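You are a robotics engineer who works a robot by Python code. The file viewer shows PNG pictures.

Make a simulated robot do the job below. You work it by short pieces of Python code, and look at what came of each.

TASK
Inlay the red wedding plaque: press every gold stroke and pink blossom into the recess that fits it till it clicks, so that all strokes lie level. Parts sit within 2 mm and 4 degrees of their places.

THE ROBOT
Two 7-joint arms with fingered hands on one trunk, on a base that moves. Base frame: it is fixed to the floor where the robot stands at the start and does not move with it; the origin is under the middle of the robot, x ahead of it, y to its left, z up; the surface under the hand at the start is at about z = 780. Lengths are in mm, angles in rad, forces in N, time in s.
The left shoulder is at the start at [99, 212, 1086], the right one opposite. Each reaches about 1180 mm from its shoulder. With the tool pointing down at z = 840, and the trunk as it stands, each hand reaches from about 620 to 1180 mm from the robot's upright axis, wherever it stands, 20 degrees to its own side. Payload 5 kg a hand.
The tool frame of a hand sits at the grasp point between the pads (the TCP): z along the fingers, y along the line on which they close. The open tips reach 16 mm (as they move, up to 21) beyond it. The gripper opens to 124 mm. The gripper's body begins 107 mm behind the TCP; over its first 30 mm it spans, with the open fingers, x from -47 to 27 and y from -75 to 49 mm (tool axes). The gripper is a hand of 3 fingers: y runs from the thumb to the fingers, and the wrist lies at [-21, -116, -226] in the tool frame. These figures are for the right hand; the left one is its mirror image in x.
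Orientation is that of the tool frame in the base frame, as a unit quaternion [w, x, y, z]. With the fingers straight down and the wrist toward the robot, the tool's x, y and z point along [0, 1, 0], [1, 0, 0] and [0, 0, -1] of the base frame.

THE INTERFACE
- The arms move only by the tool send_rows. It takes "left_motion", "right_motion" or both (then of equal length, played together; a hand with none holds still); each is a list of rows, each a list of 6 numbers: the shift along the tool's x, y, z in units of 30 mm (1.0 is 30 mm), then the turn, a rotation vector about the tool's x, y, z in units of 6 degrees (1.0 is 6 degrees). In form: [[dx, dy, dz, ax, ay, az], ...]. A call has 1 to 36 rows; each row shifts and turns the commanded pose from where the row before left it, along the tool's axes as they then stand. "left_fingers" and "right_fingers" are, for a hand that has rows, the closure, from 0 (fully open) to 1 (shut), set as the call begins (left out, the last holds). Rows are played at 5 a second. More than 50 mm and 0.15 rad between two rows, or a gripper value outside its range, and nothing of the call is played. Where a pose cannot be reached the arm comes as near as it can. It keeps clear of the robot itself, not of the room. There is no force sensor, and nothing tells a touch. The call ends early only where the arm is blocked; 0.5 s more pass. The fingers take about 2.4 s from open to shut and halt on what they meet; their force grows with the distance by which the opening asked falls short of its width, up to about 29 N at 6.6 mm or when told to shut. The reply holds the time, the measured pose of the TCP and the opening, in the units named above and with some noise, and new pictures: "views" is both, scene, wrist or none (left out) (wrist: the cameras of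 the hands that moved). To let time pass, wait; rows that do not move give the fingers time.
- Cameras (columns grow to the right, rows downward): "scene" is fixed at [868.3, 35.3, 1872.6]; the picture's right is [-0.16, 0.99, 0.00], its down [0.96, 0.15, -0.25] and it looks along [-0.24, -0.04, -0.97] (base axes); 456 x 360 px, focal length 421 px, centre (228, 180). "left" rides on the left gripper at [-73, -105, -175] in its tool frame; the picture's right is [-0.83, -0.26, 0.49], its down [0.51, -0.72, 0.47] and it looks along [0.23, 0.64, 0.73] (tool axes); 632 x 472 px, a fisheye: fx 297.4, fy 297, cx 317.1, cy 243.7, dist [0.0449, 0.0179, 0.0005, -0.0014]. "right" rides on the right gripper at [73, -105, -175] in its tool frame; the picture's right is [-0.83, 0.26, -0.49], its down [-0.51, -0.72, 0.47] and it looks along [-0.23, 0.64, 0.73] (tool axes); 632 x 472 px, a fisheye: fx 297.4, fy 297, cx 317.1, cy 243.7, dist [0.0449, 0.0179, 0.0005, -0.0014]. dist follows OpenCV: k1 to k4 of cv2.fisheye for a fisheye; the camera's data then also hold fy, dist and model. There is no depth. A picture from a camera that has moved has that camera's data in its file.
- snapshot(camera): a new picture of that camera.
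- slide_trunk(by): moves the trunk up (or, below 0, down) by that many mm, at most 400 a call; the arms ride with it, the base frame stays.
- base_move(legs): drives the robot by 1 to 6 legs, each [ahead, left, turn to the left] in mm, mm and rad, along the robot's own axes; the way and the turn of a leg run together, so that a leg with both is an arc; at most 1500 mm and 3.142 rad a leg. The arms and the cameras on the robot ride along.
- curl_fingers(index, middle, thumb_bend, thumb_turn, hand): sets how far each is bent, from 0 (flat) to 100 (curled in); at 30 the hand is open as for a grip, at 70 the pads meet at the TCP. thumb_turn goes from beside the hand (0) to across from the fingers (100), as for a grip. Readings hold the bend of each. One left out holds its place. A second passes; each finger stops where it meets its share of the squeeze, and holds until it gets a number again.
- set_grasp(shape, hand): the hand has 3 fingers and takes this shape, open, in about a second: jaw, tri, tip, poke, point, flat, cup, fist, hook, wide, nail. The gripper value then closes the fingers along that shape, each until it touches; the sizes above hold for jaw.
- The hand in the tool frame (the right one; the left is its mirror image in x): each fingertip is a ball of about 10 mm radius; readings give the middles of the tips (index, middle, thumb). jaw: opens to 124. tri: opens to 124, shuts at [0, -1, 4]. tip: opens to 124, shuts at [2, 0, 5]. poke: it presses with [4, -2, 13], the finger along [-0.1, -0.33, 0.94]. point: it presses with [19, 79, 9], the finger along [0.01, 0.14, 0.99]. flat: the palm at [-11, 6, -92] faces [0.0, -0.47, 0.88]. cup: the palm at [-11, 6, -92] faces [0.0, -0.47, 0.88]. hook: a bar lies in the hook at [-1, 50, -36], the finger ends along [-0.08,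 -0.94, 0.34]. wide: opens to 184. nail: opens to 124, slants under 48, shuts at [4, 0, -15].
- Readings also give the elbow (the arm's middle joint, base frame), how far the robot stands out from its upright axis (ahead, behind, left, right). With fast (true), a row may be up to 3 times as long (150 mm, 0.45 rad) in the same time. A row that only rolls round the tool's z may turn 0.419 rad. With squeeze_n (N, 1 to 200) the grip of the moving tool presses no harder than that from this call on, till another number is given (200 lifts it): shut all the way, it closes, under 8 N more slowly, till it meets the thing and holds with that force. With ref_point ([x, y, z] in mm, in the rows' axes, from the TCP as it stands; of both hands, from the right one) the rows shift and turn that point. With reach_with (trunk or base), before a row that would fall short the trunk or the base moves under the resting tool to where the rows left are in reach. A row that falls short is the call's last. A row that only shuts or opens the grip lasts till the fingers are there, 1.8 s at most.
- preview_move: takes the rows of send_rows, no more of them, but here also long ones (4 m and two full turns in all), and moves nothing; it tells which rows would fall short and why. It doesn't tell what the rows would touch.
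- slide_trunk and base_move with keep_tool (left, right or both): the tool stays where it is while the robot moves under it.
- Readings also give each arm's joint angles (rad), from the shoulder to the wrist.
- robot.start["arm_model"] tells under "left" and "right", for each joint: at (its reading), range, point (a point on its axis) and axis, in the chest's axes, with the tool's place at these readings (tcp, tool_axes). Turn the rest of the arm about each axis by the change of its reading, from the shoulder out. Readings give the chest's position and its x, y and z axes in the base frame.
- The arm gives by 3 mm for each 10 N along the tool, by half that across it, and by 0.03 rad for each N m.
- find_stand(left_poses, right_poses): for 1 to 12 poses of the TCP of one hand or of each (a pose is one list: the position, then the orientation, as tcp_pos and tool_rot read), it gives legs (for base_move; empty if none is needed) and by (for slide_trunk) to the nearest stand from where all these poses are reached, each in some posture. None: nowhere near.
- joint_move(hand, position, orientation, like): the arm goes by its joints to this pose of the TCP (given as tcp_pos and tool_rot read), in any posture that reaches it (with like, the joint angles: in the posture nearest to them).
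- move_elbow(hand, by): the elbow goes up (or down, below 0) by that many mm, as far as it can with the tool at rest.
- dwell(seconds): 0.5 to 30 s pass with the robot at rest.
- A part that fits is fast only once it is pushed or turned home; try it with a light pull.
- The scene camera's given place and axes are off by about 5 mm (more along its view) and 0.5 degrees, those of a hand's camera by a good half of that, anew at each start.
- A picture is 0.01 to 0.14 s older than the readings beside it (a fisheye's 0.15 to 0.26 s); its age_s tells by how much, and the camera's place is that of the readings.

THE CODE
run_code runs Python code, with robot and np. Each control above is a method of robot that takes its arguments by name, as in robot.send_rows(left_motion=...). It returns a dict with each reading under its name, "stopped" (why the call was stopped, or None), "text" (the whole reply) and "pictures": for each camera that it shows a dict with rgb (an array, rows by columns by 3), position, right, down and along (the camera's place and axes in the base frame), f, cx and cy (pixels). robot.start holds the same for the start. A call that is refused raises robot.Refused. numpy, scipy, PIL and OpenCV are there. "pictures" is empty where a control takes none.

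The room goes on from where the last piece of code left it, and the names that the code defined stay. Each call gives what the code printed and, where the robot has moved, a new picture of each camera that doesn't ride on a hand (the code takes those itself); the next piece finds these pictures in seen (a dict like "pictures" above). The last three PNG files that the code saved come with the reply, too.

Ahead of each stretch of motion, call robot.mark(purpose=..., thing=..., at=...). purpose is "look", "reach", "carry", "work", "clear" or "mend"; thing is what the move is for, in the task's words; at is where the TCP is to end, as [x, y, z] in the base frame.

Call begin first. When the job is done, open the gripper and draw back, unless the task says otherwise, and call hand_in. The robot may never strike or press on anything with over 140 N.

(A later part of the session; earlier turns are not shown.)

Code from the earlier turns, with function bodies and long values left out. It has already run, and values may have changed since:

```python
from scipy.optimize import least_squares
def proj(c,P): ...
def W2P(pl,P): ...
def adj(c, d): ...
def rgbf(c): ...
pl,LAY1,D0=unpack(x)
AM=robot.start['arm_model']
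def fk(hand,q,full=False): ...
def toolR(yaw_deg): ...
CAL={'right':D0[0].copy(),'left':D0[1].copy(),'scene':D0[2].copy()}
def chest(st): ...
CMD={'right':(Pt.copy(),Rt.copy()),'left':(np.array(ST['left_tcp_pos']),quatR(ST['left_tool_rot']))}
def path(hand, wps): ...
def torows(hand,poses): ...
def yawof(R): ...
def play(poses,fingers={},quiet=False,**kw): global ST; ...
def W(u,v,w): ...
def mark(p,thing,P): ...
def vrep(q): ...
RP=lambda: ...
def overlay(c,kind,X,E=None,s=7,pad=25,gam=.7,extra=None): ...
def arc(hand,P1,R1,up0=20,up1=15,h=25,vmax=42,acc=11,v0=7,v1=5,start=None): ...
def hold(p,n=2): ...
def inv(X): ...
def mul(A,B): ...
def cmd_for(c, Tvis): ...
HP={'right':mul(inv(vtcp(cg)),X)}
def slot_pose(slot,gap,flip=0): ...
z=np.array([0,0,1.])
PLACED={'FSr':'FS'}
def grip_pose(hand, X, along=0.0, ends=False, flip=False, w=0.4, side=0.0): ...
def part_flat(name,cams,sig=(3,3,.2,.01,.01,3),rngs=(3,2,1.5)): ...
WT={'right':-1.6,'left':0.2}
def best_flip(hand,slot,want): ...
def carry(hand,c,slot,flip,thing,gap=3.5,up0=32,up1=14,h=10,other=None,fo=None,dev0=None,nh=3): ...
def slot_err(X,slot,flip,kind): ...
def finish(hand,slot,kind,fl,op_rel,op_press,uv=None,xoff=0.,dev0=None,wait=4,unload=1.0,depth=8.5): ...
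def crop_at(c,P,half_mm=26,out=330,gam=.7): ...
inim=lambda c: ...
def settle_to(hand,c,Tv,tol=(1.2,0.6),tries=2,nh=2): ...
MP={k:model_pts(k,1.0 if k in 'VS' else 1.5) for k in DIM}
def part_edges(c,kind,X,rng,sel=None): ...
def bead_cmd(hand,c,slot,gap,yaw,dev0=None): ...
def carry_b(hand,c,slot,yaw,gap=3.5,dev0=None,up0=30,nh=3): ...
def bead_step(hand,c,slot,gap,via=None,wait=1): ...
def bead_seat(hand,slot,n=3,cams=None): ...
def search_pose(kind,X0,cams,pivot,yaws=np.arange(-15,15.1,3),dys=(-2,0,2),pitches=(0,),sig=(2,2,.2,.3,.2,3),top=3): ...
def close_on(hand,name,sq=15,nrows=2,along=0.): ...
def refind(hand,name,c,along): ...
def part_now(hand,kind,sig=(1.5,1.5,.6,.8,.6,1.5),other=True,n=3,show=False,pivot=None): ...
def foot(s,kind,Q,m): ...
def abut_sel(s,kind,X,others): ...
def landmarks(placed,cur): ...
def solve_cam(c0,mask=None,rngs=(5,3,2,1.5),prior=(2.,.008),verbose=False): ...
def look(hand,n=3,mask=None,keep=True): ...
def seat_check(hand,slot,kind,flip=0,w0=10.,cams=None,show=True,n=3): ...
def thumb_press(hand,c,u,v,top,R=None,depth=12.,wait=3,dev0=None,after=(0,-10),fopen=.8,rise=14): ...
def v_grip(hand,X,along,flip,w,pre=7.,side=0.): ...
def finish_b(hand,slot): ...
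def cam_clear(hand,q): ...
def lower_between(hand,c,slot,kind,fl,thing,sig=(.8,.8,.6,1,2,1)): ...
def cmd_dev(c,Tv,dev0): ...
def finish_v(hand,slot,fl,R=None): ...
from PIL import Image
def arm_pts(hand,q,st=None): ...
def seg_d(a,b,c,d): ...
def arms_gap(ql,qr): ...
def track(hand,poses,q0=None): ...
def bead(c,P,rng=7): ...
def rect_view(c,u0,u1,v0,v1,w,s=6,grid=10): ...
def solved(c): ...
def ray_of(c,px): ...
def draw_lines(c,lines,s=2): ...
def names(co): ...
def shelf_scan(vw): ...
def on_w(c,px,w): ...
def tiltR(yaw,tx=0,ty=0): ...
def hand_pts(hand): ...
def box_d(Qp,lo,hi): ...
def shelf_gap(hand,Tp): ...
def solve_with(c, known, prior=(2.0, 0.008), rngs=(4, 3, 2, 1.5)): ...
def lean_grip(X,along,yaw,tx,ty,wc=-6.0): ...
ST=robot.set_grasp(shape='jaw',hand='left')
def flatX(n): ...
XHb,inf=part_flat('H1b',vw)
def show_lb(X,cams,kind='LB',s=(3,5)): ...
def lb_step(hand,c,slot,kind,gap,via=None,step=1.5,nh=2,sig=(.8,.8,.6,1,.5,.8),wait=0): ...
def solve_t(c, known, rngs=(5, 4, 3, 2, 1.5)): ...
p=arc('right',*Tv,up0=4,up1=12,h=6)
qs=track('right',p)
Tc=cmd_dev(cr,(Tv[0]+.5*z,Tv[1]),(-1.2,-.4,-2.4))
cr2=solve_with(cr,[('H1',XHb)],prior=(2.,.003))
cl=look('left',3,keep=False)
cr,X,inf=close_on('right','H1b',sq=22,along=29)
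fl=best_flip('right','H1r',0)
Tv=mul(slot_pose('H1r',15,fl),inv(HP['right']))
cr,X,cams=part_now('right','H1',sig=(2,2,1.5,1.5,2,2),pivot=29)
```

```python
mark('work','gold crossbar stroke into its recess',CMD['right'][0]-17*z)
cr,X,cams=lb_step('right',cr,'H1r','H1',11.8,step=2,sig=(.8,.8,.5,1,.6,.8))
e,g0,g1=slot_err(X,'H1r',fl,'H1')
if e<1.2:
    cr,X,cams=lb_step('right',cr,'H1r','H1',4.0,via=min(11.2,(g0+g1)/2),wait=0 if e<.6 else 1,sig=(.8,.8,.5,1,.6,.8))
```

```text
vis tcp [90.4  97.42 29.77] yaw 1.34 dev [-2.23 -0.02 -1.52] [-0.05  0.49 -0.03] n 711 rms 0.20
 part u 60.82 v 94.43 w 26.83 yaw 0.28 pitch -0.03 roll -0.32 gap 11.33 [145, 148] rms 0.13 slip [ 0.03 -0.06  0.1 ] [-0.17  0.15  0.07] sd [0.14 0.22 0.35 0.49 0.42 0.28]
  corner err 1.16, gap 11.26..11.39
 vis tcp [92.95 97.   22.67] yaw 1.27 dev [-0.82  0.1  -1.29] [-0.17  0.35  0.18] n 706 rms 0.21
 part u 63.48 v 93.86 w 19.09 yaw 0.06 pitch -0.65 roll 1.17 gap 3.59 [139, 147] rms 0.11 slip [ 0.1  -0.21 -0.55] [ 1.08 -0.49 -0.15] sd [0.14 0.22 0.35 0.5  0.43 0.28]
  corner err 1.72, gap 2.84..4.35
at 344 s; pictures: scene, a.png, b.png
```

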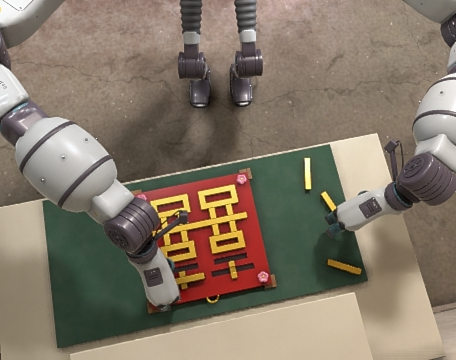

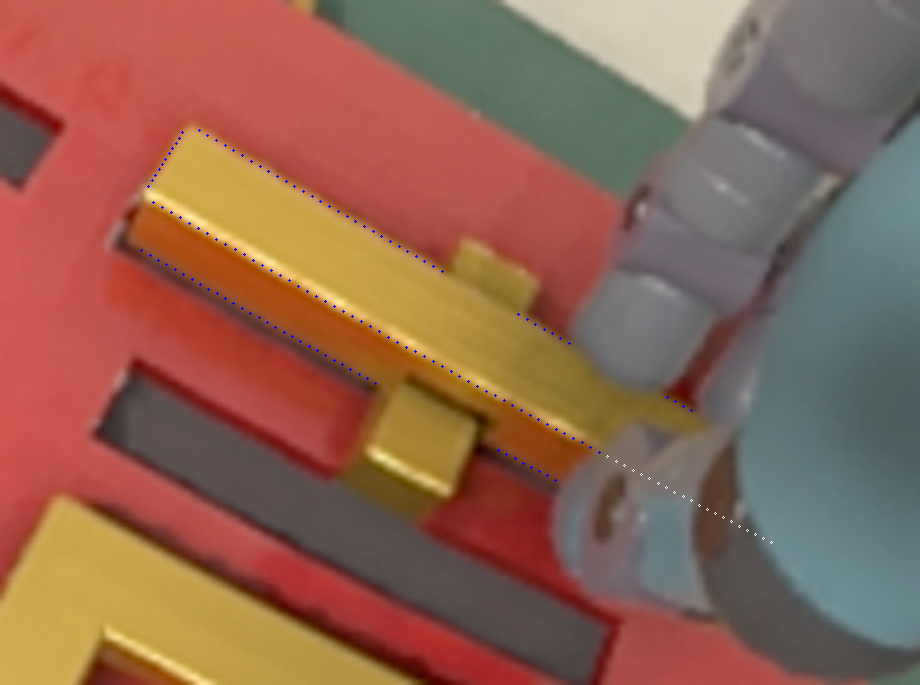

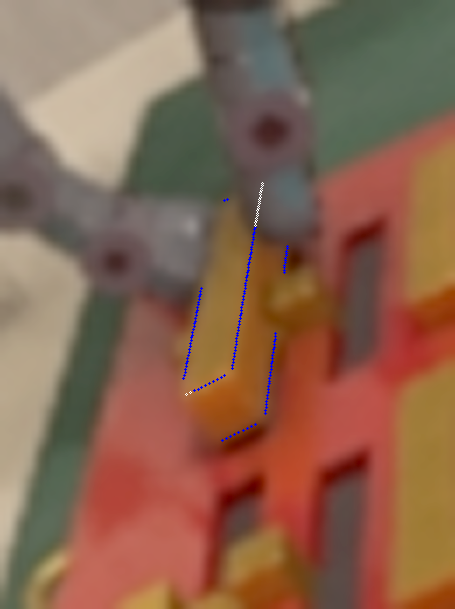

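```python
Pc_,Rc_=CMD['right']
play({'right':[(Pc_+RP()@[-1.6,.1,.3],Rc_),(Pc_+RP()@[-1.5,.1,-.6],Rc_)]+[(Pc_+RP()@[-1.5,.1,-.6],Rc_)]*2},quiet=True)
cr,X,cams=part_now('right','H1',sig=(.8,.8,.5,1,.6,.8)); e,g0,g1=slot_err(X,'H1r',fl,'H1'); print(e,g0,g1); show_lb(X,cams,'H1',(5,7))
```

```text
vis tcp [91.18 96.81 22.6 ] yaw 1.27 dev [-1.1  -0.19 -0.76] [-0.17  0.34  0.18] n 708 rms 0.21
 part u 61.70 v 93.76 w 18.83 yaw -0.03 pitch -0.75 roll 1.58 gap 3.33 [140, 144] rms 0.11 slip [-0.01  0.09 -0.19] [ 0.4  -0.1  -0.08] sd [0.13 0.21 0.35 0.5  0.42 0.27]
0.16443795907533243 2.4412655544889788 4.236461545626053
at 345 s; pictures: scene, a.png, b.png
```

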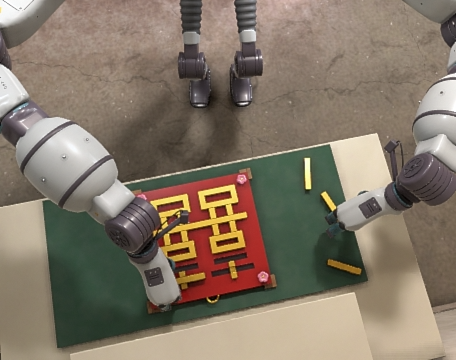

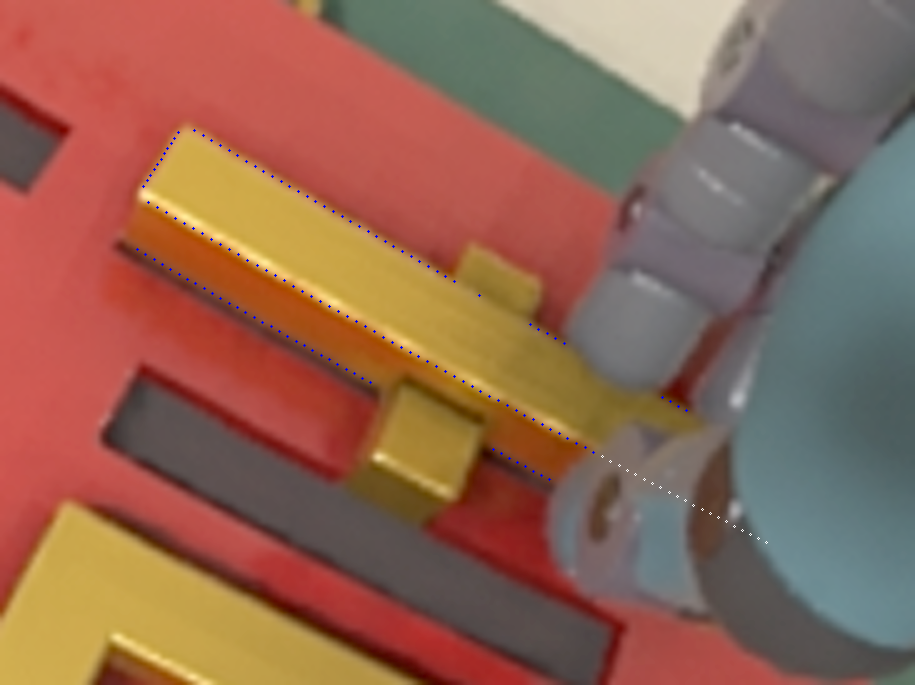

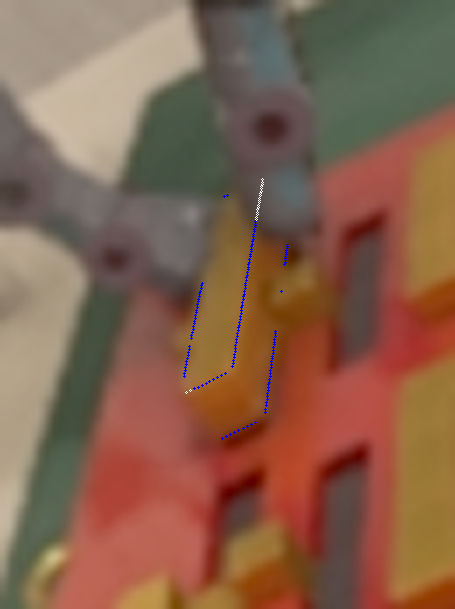

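```python
Pc_,Rc_=CMD['right']
play({'right':hold(path('right',[(Pc_+RP()@[0,.1,-5.4],Rc_,1.4)]),2)},quiet=True)
cr,X,cams=part_now('right','H1',sig=(.8,.8,.5,1,.6,.8)); e,g0,g1=slot_err(X,'H1r',fl,'H1'); print(e,g0,g1); show_lb(X,cams,'H1',(5,7))
```

```text
vis tcp [91.01 96.89 16.21] yaw 1.27 dev [-1.27 -0.21 -1.75] [-0.14  0.41  0.18] n 699 rms 0.20
 part u 61.56 v 93.79 w 12.40 yaw 0.02 pitch -0.82 roll 2.03 gap -3.10 [102, 87] rms 0.13 slip [ 0.02 -0.06 -0.06] [ 0.5  -0.12  0.05] sd [0.14 0.23 0.39 0.62 0.46 0.29]
0.31025482499562695 -4.106373114472099 -2.0630799216073825
at 346 s; pictures: scene, a.png, b.png
```

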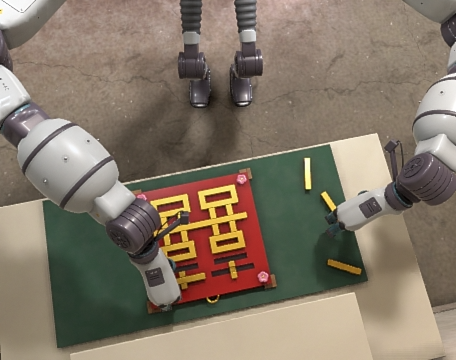

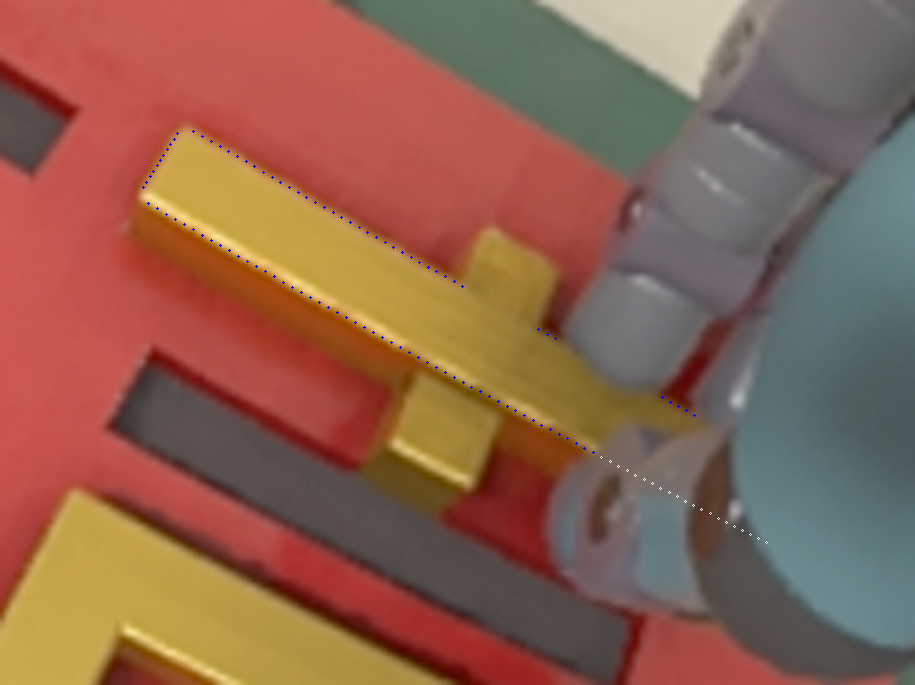

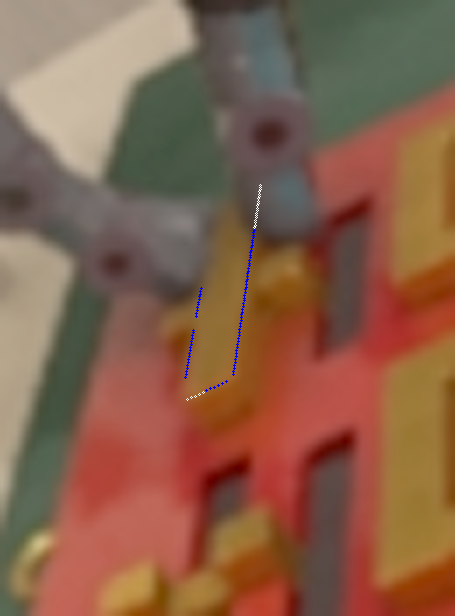

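```python
cams,X=finish('right','H1r','H1',fl,22,10,uv=(58.7,79.2),dev0=(-1.0,0,-1.4),depth=12.5,unload=.8); print(ST['right_fingertips'])
```

```text
right t=349.2 tcp [91.01 98.93 34.48] yaw 1.10 dev [-1.27  1.83 -1.29] [-0.05  0.43  0.01] w 23.0 tips [[8.3, 21.3, 5.3], [-15.8, 21.6, 4.6], [0.0, -22.2, 4.5]]  
H1r u 62.03 v 94.08 w 11.07 yaw 0.14 pitch -0.24 roll 0.94 [102, 120] rms 0.11 sd [0.36 0.65 0.42]
right t=352.9 tcp [59.18 81.48 35.28] yaw 0.69 dev [-0.51  1.78 -0.52] [ 0.16  0.14 -0.21] w 8.5 tips [[7.9, 15.0, 5.0], [-15.5, 14.8, 4.9], [-0.1, -15.9, 4.1]]  
H1r u 61.90 v 93.91 w 9.74 yaw 0.31 pitch -0.06 roll 0.80 [69, 97] rms 0.17 sd [0.39 0.74 0.44]
[[7.9, 15.0, 5.0], [-15.5, 14.8, 4.9], [-0.1, -15.9, 4.1]]
at 353 s; pictures: scene, a.png, b.png
```

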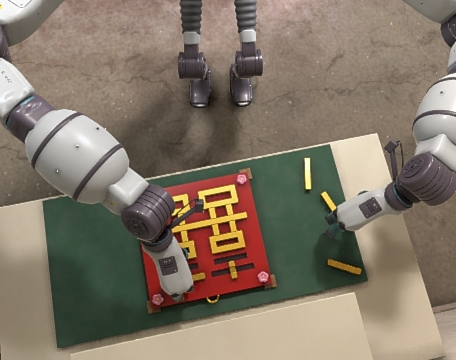

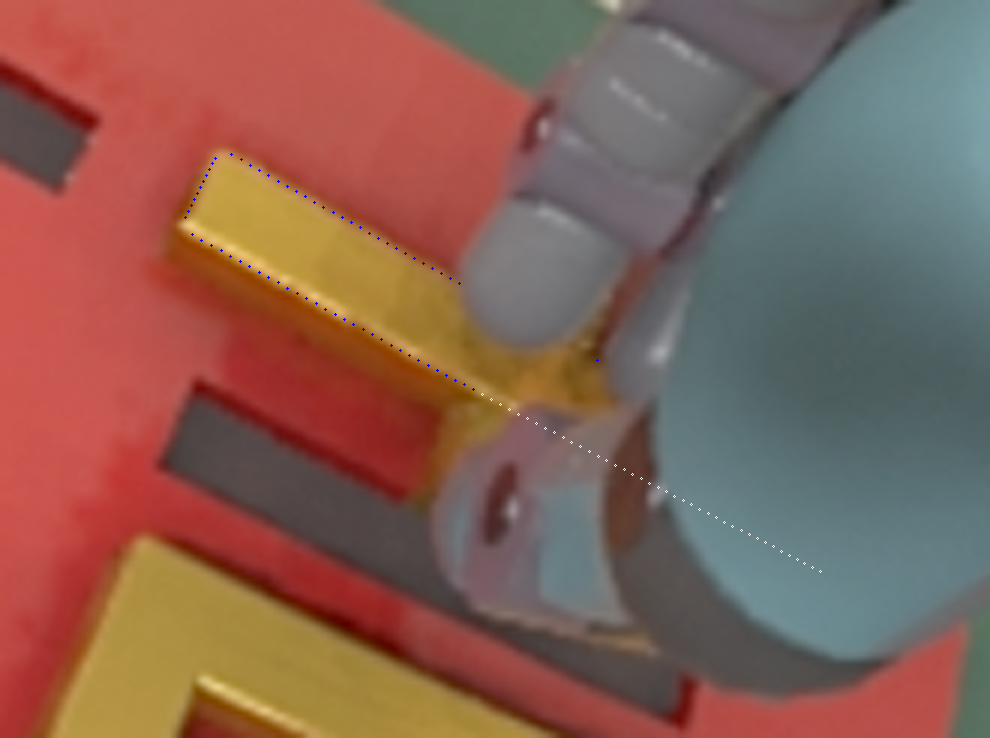

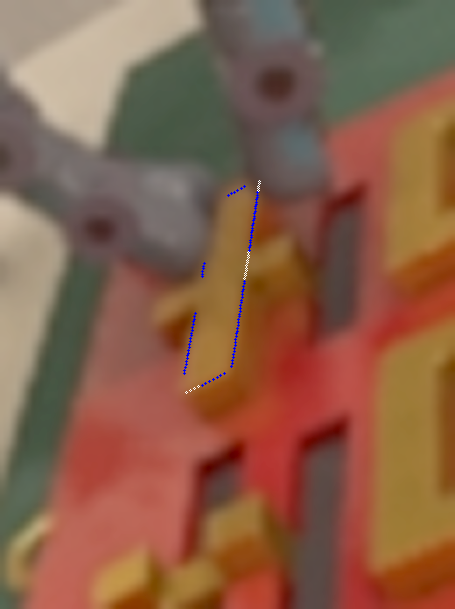

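```python
PLACED['H1r']='H1'; CUR={}
cr,cl=cams
XH,inf=part_flat('H1a',[cl]); part_flat('H2b',[cl])
pr=arc('right',W(235,-20,55),toolR(32),up0=8,up1=0.1,h=4)
Tv=grip_pose('left',XH,along=29,w=WT['left']+2.0,flip=True); Tc=cmd_for(cl,(Tv[0]+.6*z,Tv[1])); mark('reach','gold crossbar stroke',Tv[0])
pL=path('left',[(Tc[0]+12*z,Tc[1],7),(Tc[0]+5*z,Tc[1],4),(Tc[0],Tc[1],2.6)]); print(len(pr),len(pL),W2P(pl,Tv[0]),yawof(Tv[1]))
play({'left':hold(pL,2),'right':hold(pr,1)},{'right':.6})
cl=look('left',3,keep=False); vrep(cl); cl=settle_to('left',cl,Tv,tol=(2,.9))
Image.fromarray(crop_at(cl,XH[0],80,700)).save('b.png')
cr=look('right',4); vrep(cr); seat_check('right','H1r','H1',0,10.,cams=[cr,cl]);
```

```text
H1a u -349.84 v 0.51 w -2.46 yaw 108.73 pitch 0.00 roll -0.00 [172] rms 0.15
H2b u -305.72 v -108.55 w -2.64 yaw 77.74 pitch -0.00 roll 0.00 [177] rms 0.27
11 6 [-358.68   28.13    1.7 ] -71.26530150378845
left t=355.5 tcp [-358.11   28.79    1.48] yaw -71.35 dev [ 2.02 -0.97  0.28] [ 0.03 -0.21 -0.16] w 26.0 tips [[-8.5, 22.7, 5.0], [15.0, 22.9, 4.2], [-0.2, -24.4, 3.0]]  
right t=355.5 tcp [234.67 -18.52  52.78] yaw 31.94 dev [-0.33  1.48 -2.22] [-0.04 -0.11 -0.06] w 46.7 tips [[7.5, 35.0, 4.7], [-15.7, 34.4, 5.1], [-0.1, -35.8, 4.6]]  
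 vis tcp [-358.56   28.48    1.35] yaw -71.30 dev [ 1.57 -1.28  0.16] [-0.03 -0.11 -0.11] n 1150 rms 0.20
 vis tcp [231.03 -18.82  53.97] yaw 30.42 dev [-3.97  1.18 -1.03] [-0.07 -0.06 -1.58] n 1221 rms 0.21
H1r u 62.00 v 93.95 w 9.53 yaw 0.22 pitch -0.03 roll 1.79 [145, 128] rms 0.14 sd [0.26 0.67 0.27]
at 355 s; pictures: scene, a.png, b.png
```

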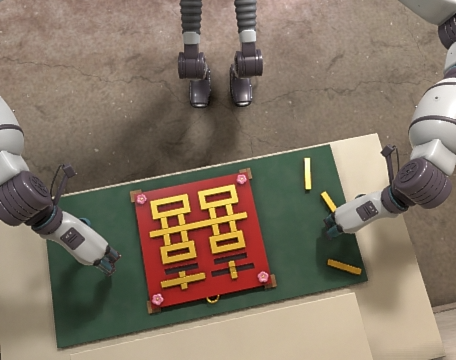

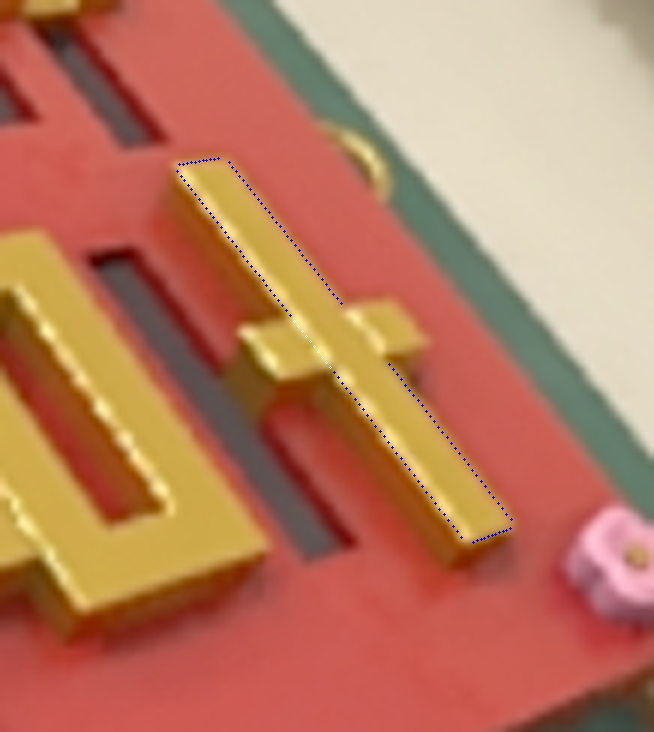

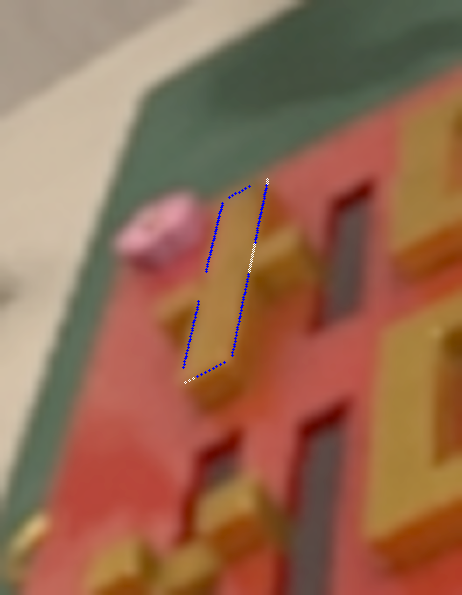

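```python
cl,X,inf=close_on('left','H1a',sq=22,along=29)
assert inf['n'][0]>100 and inf['rms']<.4 and 4<ST['left_width']<15
fl=best_flip('left','H1l',0); CUR={'H1l':'H1'}
Tv=mul(slot_pose('H1l',14,fl),inv(HP['left'])); print(fl,yawof(Tv[1]),W2P(pl,Tv[0])); assert abs(yawof(Tv[1]))<8
carry('left',cl,'H1l',fl,'gold crossbar stroke',gap=14,up0=38,up1=10,h=6,dev0=(.4,-1.0,.7),nh=3)
cl,X,cams=part_now('left','H1',sig=(1.5,1.5,.8,1.5,1.5,2),pivot=29); print('  corner err %.2f, gap %.2f..%.2f'%slot_err(X,'H1l',fl,'H1')); show_lb(X,cams,'H1',(5,7)); print(HP['left'][0])
```

```text
left t=357.0 tcp [-358.27   28.64    1.58] yaw -71.46 dev [ 1.86 -1.12  0.38] [-0.   -0.1  -0.27] w 7.6 tips [[-7.8, 12.3, 5.4], [14.9, 12.0, 5.4], [-0.6, -15.7, 3.3]]  
 vis tcp [-358.51   28.86    0.98] yaw -71.34 dev [ 1.61 -0.9  -0.21] [-0.04 -0.07 -0.15] n 1141 rms 0.18
H1a u -350.88 v 0.16 w -2.49 yaw 109.67 pitch 0.01 roll 0.06 [147] rms 0.09  in hand [-29.63  -1.94   3.41]
180 -1.0157577687392632 [-91.54  96.52  32.98]
left t=360.5 tcp [-88.71  96.84  32.28] yaw -0.96 dev [ 3.23 -0.68  0.  ] [-0.32 -0.09 -0.1 ] w 7.2 tips [[-7.8, 12.3, 5.4], [14.9, 12.0, 5.4], [-0.6, -15.7, 3.3]]  
 vis tcp [-90.91  96.78  31.51] yaw -0.99 dev [ 1.03 -0.74 -0.77] [-0.29  0.01 -0.12] n 689 rms 0.19
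 part u -61.38 v 94.20 w 28.05 yaw -179.87 pitch -0.67 roll 0.20 gap 12.55 [157, 176] rms 0.19 slip [ 0.07  0.11 -0.09] [ 0.04 -0.87  0.1 ] sd [0.13 0.18 0.28 0.51 0.43 0.29]
  corner err 0.40, gap 11.90..13.21
[-29.56  -2.05   3.5 ]
at 361 s; pictures: scene, c.png, a.png, b.png
```

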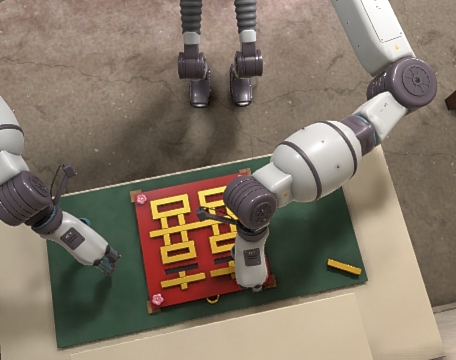

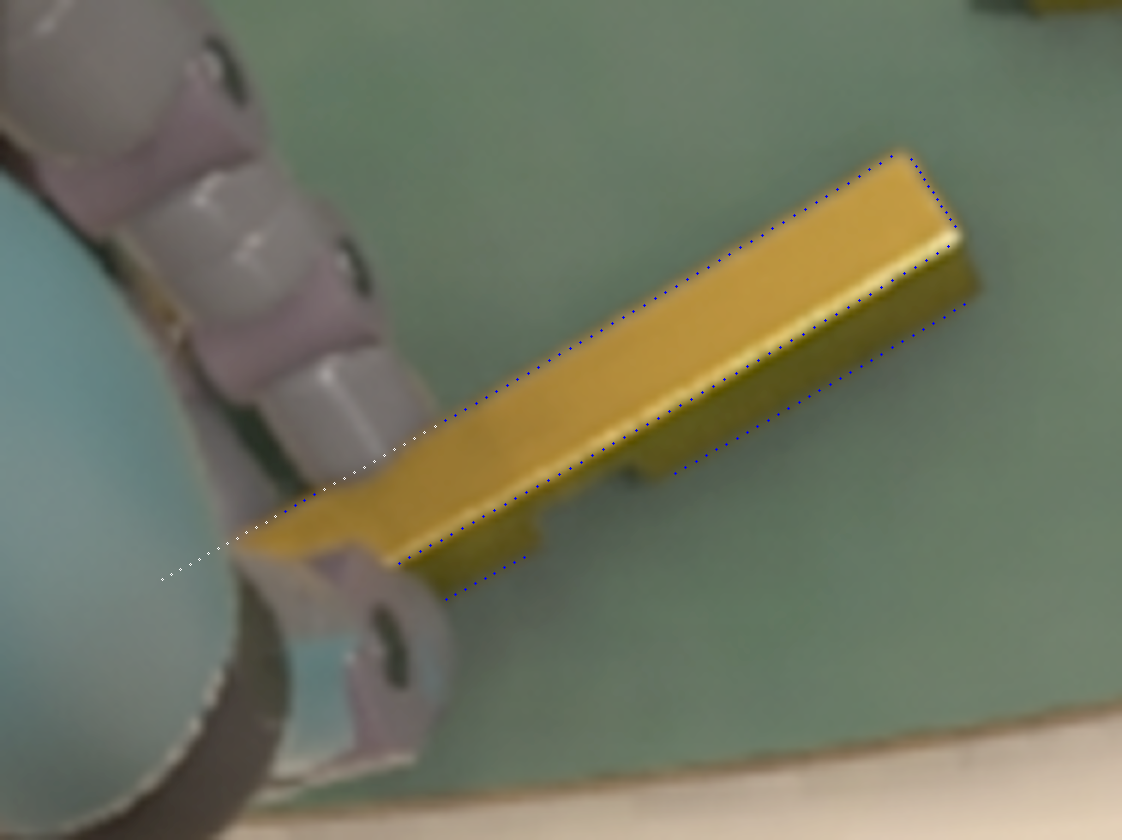

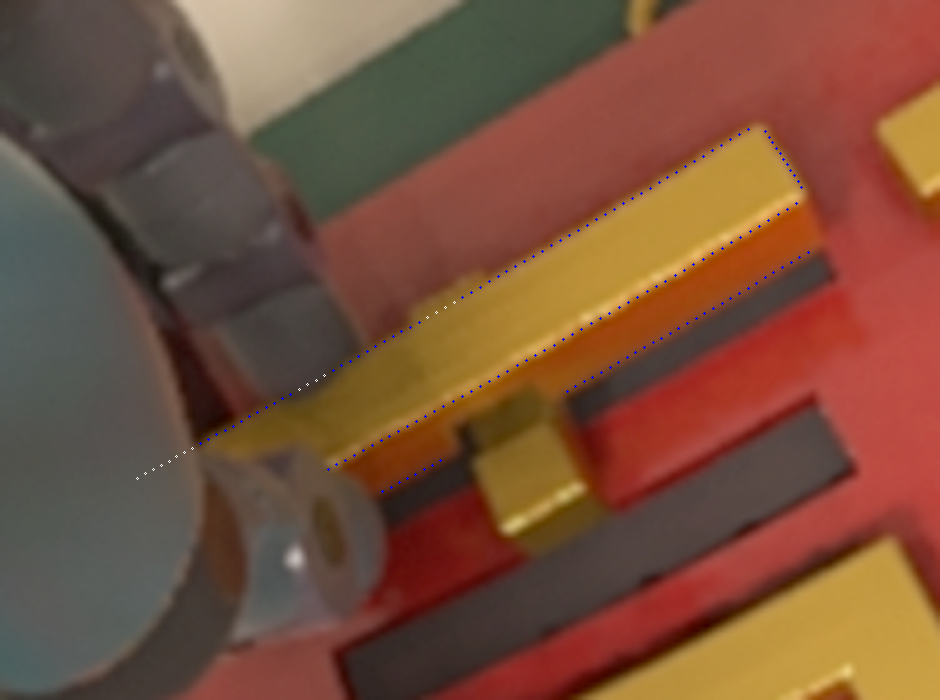

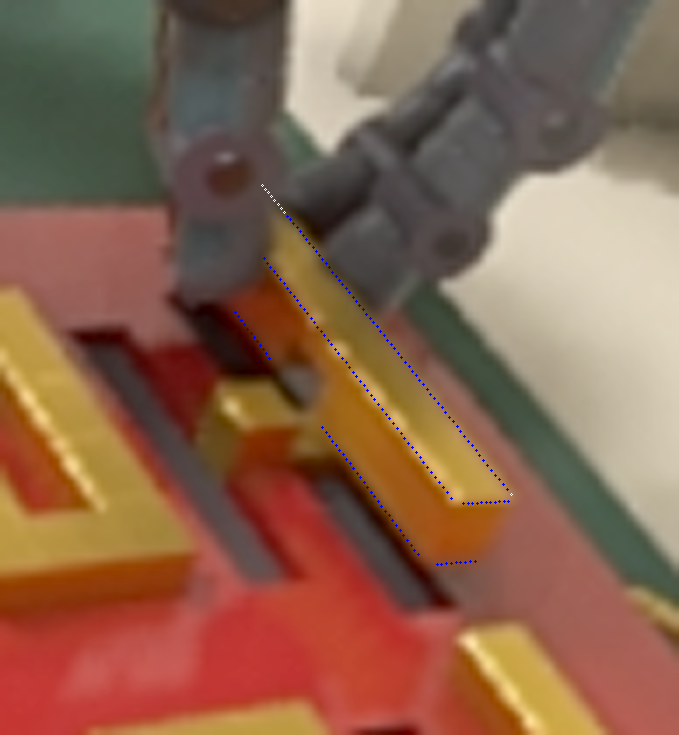

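```python
mark('work','gold crossbar stroke into its recess',CMD['left'][0]-15*z)
cl,X,cams=lb_step('left',cl,'H1l','H1',3.8,via=11.3,sig=(.8,.8,.5,1,.6,.8))
e,g0,g1=slot_err(X,'H1l',fl,'H1')
if e<0.9 and g1<6:
    cl,X,cams=lb_step('left',cl,'H1l','H1',-1.9,via=(g0+g1)/2-1,sig=(.8,.8,.5,1,.6,.8))
```

```text
vis tcp [-91.7   95.97  23.69] yaw -1.04 dev [ 0.83 -1.45  0.5 ] [-0.13 -0.11 -0.04] n 670 rms 0.18
 part u -62.16 v 93.38 w 20.57 yaw -179.97 pitch -0.06 roll -0.02 gap 5.07 [157, 170] rms 0.17 slip [0.01 0.01 0.06] [ 0.14  0.05 -0.05] sd [0.12 0.16 0.25 0.47 0.35 0.24]
  corner err 0.69, gap 5.01..5.13
 vis tcp [-91.69  96.94  16.9 ] yaw -1.04 dev [ 0.64 -1.17  0.72] [-0.06 -0.11 -0.02] n 657 rms 0.17
 part u -62.13 v 94.48 w 13.56 yaw -179.85 pitch -0.24 roll -0.63 gap -1.94 [113, 116] rms 0.18 slip [-0.02 -0.13 -0.22] [-0.61 -0.18  0.12] sd [0.13 0.17 0.27 0.57 0.36 0.25]
  corner err 0.74, gap -2.24..-1.64
at 364 s; pictures: scene, a.png, b.png
```

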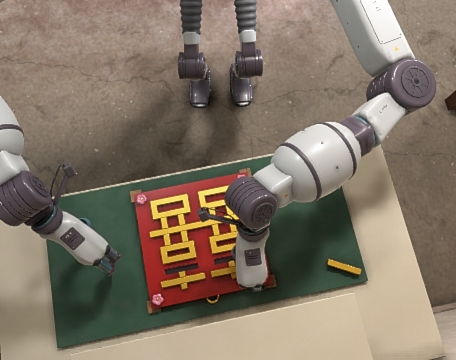

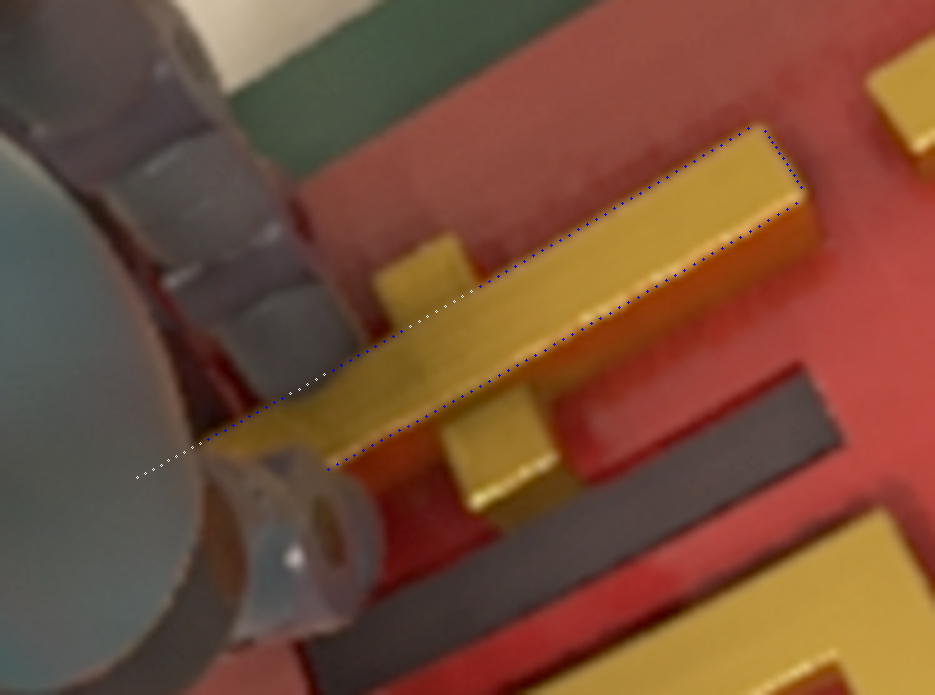

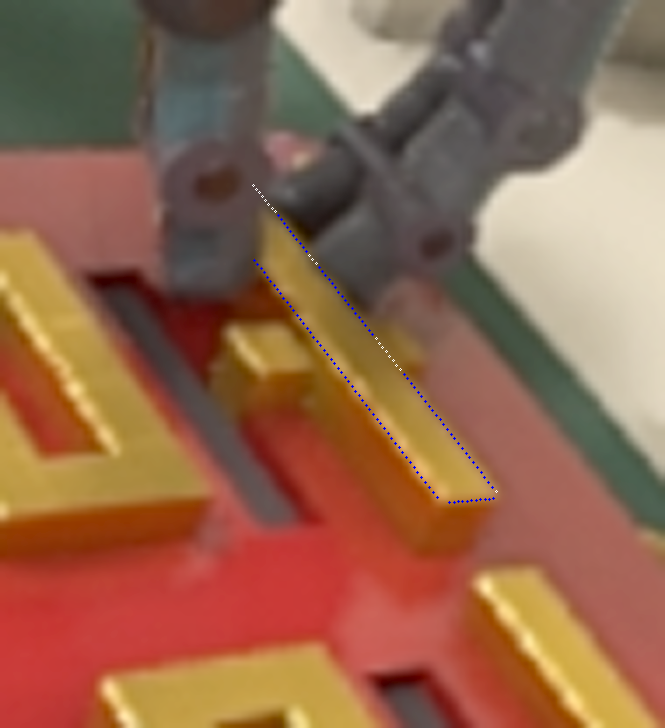

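```python
cams,X=finish('left','H1l','H1',fl,22,10,uv=(-58.6,79.4),dev0=(.6,-1.0,.5),depth=12.5,unload=.8); print(ST['left_fingertips'])
```

```text
left t=366.7 tcp [-89.25  97.69  35.68] yaw -1.03 dev [ 3.08 -0.43  1.69] [-0.03 -0.14 -0.01] w 22.8 tips [[-8.9, 21.0, 5.3], [14.7, 21.1, 4.7], [0.3, -22.0, 2.8]]  
H1l u -62.30 v 94.03 w 10.88 yaw 179.83 pitch -0.35 roll -1.57 [99, 119] rms 0.15 sd [0.28 0.64 0.39]
left t=370.4 tcp [-57.97  78.84  35.48] yaw -0.97 dev [ 1.22 -2.06  0.28] [-0.33  0.05  0.04] w 11.3 tips [[-8.5, 14.7, 4.4], [15.2, 13.8, 4.0], [0.1, -15.7, 2.7]]  
H1l u -61.95 v 94.01 w 9.94 yaw 179.90 pitch -0.49 roll -0.75 [52, 88] rms 0.14 sd [0.39 0.73 0.53]
[[-8.5, 14.7, 4.4], [15.2, 13.8, 4.0], [0.1, -15.7, 2.7]]
at 370 s; pictures: scene, a.png, b.png
```

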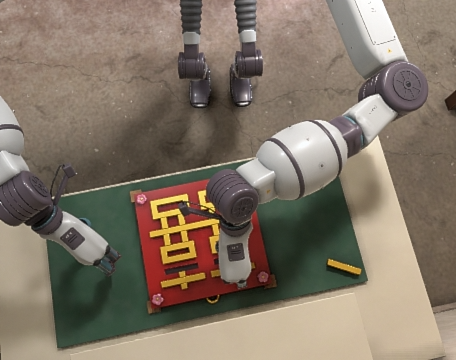

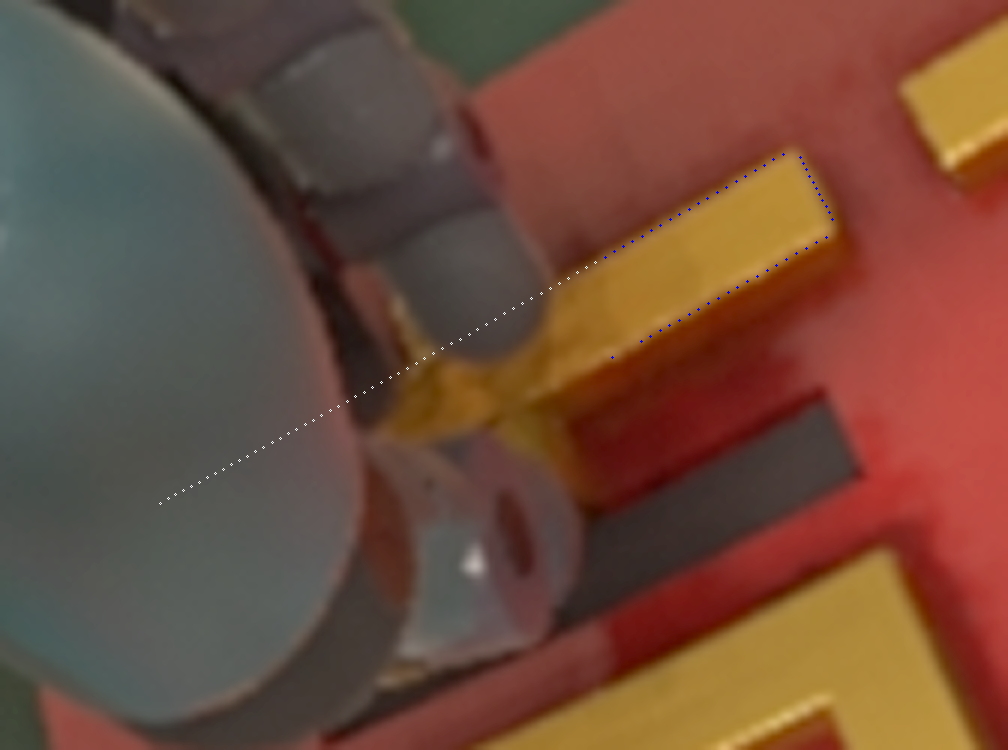

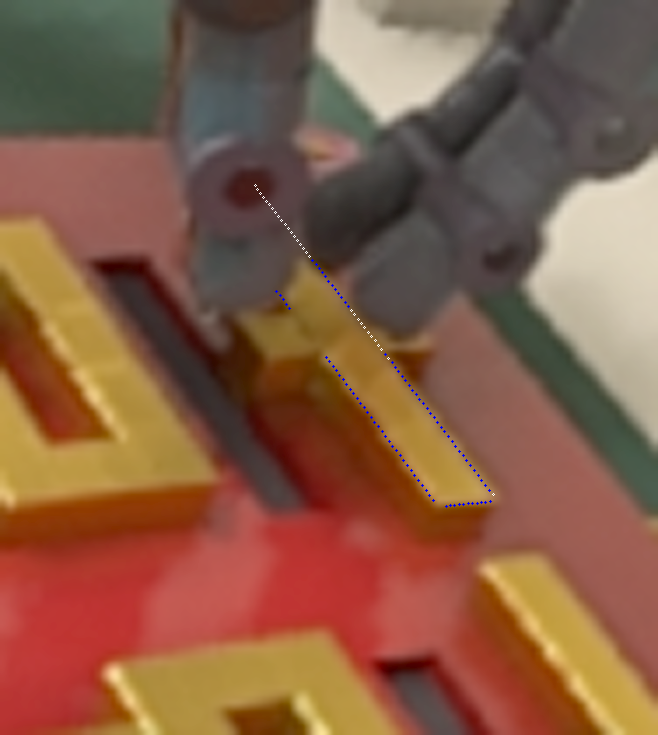

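```python
PLACED['H1l']='H1'; CUR={}
cl,cr=cams
Xa2=flatX('H2a'); Xb2=flatX('H2b')
def chain(tg):
    q=np.array(ST['left_joint angles']); cur=CMD['left']
    for nm,Tv in tg:
        p=arc('left',*Tv,up0=10,up1=10,h=6,start=cur); qs=track('left',p,q); q=qs[-1]; cur=Tv
        err=np.linalg.norm(chest(ST)[0]+chest(ST)[1]@fk('left',q)[0]-Tv[0])
        print(nm,round(yawof(Tv[1])),len(p),q,'cam',round(min(cam_clear('left',a) for a in qs)),'err %.1f'%err,'shelf',np.min([shelf_gap('left',a) for a in p],0),'arms',round(min(arms_gap(a,np.array(ST['right_joint angles']))[0] for a in qs)),'elbow w',round(W2P(pl,arm_pts('left',q)[1][0])[2]))
Ga=grip_pose('left',Xa2,ends=True,w=2); Gb=grip_pose('left',Xb2,ends=True,w=2,flip=True)
chain([('H2a',Ga),('H2l',(W(-62,66,20),toolR(90))),('H2b',Gb),('H2r',(W(62,66,20),toolR(-90)))])
print(); chain([('H2b',Gb),('H2r',(W(62,66,20),toolR(-90))),('H2a',grip_pose('left',Xa2,ends=True,w=2,flip=True)),('H2l',(W(-62,66,20),toolR(-90)))])
print(AM['left']['range'])
```

```text
H2a 61 13 [ 2.23  0.62 -1.74  1.38  1.03 -1.7   1.99] cam 107 err 0.0 shelf [10.  28.3 46. ] arms 155 elbow w 287
H2l 90 13 [ 2.37  0.03 -2.01  1.    1.63 -1.87  2.6 ] cam 107 err 0.0 shelf [27.8 54.8 50. ] arms 83 elbow w 345
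H2b -12 16 [ 1.84  1.11 -1.29  2.26  0.85 -1.33  1.12] cam 107 err 0.0 shelf [100.  170.4  75. ] arms 85 elbow w 204
H2r -90 16 [ 1.96  0.21 -1.18  1.07  1.59 -1.23 -0.67] cam 89 err 0.0 shelf [ 70.1 203.6 207. ] arms 113 elbow w 181

H2b -12 14 [ 1.84  1.11 -1.29  2.26  0.85 -1.33  1.12] cam 108 err 0.0 shelf [ 57.3 158.7 230. ] arms 155 elbow w 203
H2r -90 16 [ 1.96  0.21 -1.18  1.07  1.59 -1.23 -0.67] cam 89 err 0.0 shelf [ 70.1 203.6 207. ] arms 113 elbow w 181
H2a -119 16 [ 2.05  0.52 -1.28  0.7   1.96 -1.71 -1.71] cam 45 err 0.0 shelf [  0.5  20.7 127. ] arms 113 elbow w 223
H2l -90 13 [ 1.92  0.44 -1.15  1.26  1.64 -1.26 -0.7 ] cam 44 err 0.0 shelf [  5.1  33.  142. ] arms 229 elbow w 170
[[-1.15192, 2.96706], [-0.40143, 2.56563], [-2.56563, 2.56563], [0.03491, 2.51327], [-2.86234, 2.86234], [-2.00713, 2.00713], [-3.00197, 3.00197]]
at 370 s; pictures: none, as the robot has not moved
```

```python
Hv=grip_pose('left',Xa2,ends=True,w=25); p=arc('left',*Hv,up0=6,up1=12,h=4); n_=len(p)
p=[(P_+RP()@[0,-24*np.sin(np.pi*np.clip((-58-W2P(pl,P_)[0])/277,0,1)**1.6),0],R_) for P_,R_ in p]
print([np.round(W2P(pl,a[0])) for a in p],np.min([shelf_gap('left',a) for a in p],0))
p2=arc('left',W(-62,66,20),toolR(90),up0=10,up1=10,h=6,start=Hv)
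print(robot.preview_move(left_motion=torows('left',p+p2))['text'][:200])
mark('reach','gold bar stroke',Hv[0])
ST=robot.set_grasp(shape='tip',hand='left')
play({'left':hold(p,2)},{'left':1-97/124})
cl=look('left',3,keep=False); vrep(cl); cr=look('right',4); vrep(cr)
seat_check('right','H1l','H1',0,10.,cams=[cr],show=False)
im=Image.fromarray(np.clip(rgbf(cl),0,255).astype(np.uint8)); im.resize((im.width*2,im.height*2),Image.LANCZOS).save('a.png')
Image.fromarray(crop_at(cr,W(0,80,10),260,1100)).save('b.png')
```

```text
[array([-60.,  81.,  41.]), array([-72.,  83.,  43.]), array([-91.,  86.,  43.]), array([-116.,   88.,   44.]), array([-147.,   89.,   44.]), array([-184.,   91.,   44.]), array([-223.,   95.,   43.]), array([-259.,  104.,   43.]), array([-289.,  117.,   42.]), array([-313.,  130.,   41.]), array([-331.,  141.,   39.]), array([-336.,  144.,   31.]), array([-336.,  144.,   25.])] [24.3 51.2 61. ]
every row is in reach
left fingertips at the last pose, as now bent (base frame): [[799.0, 55.0, 823.0], [778.0, 46.0, 824.0], [802.0, 23.0, 825.0]]
left t=374.6 tcp [-333.87  142.72   25.88] yaw 60.89 dev [ 1.93 -1.58  0.88] [-0.13 -0.22 -0.01] w 93.7 tips [[0.1, 58.1, 4.8], [13.0, -5.0, -57.8], [0.1, -59.3, 2.6]]  
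 vis tcp [-335.15  145.19   24.7 ] yaw 60.83 dev [ 0.64  0.9  -0.3 ] [-0.17 -0.23 -0.07] n 0 rms 0.00
 vis tcp [233.92 -20.24  52.25] yaw 31.85 dev [-1.08 -0.24 -2.75] [-0.03 -0.06 -0.15] n 1220 rms 0.24
H1l u -62.00 v 93.93 w 9.46 yaw -0.08 pitch 0.06 roll 1.87 [139] rms 0.25 sd [0.3 0.8 0.3]
at 375 s; pictures: scene, a.png, b.png
```

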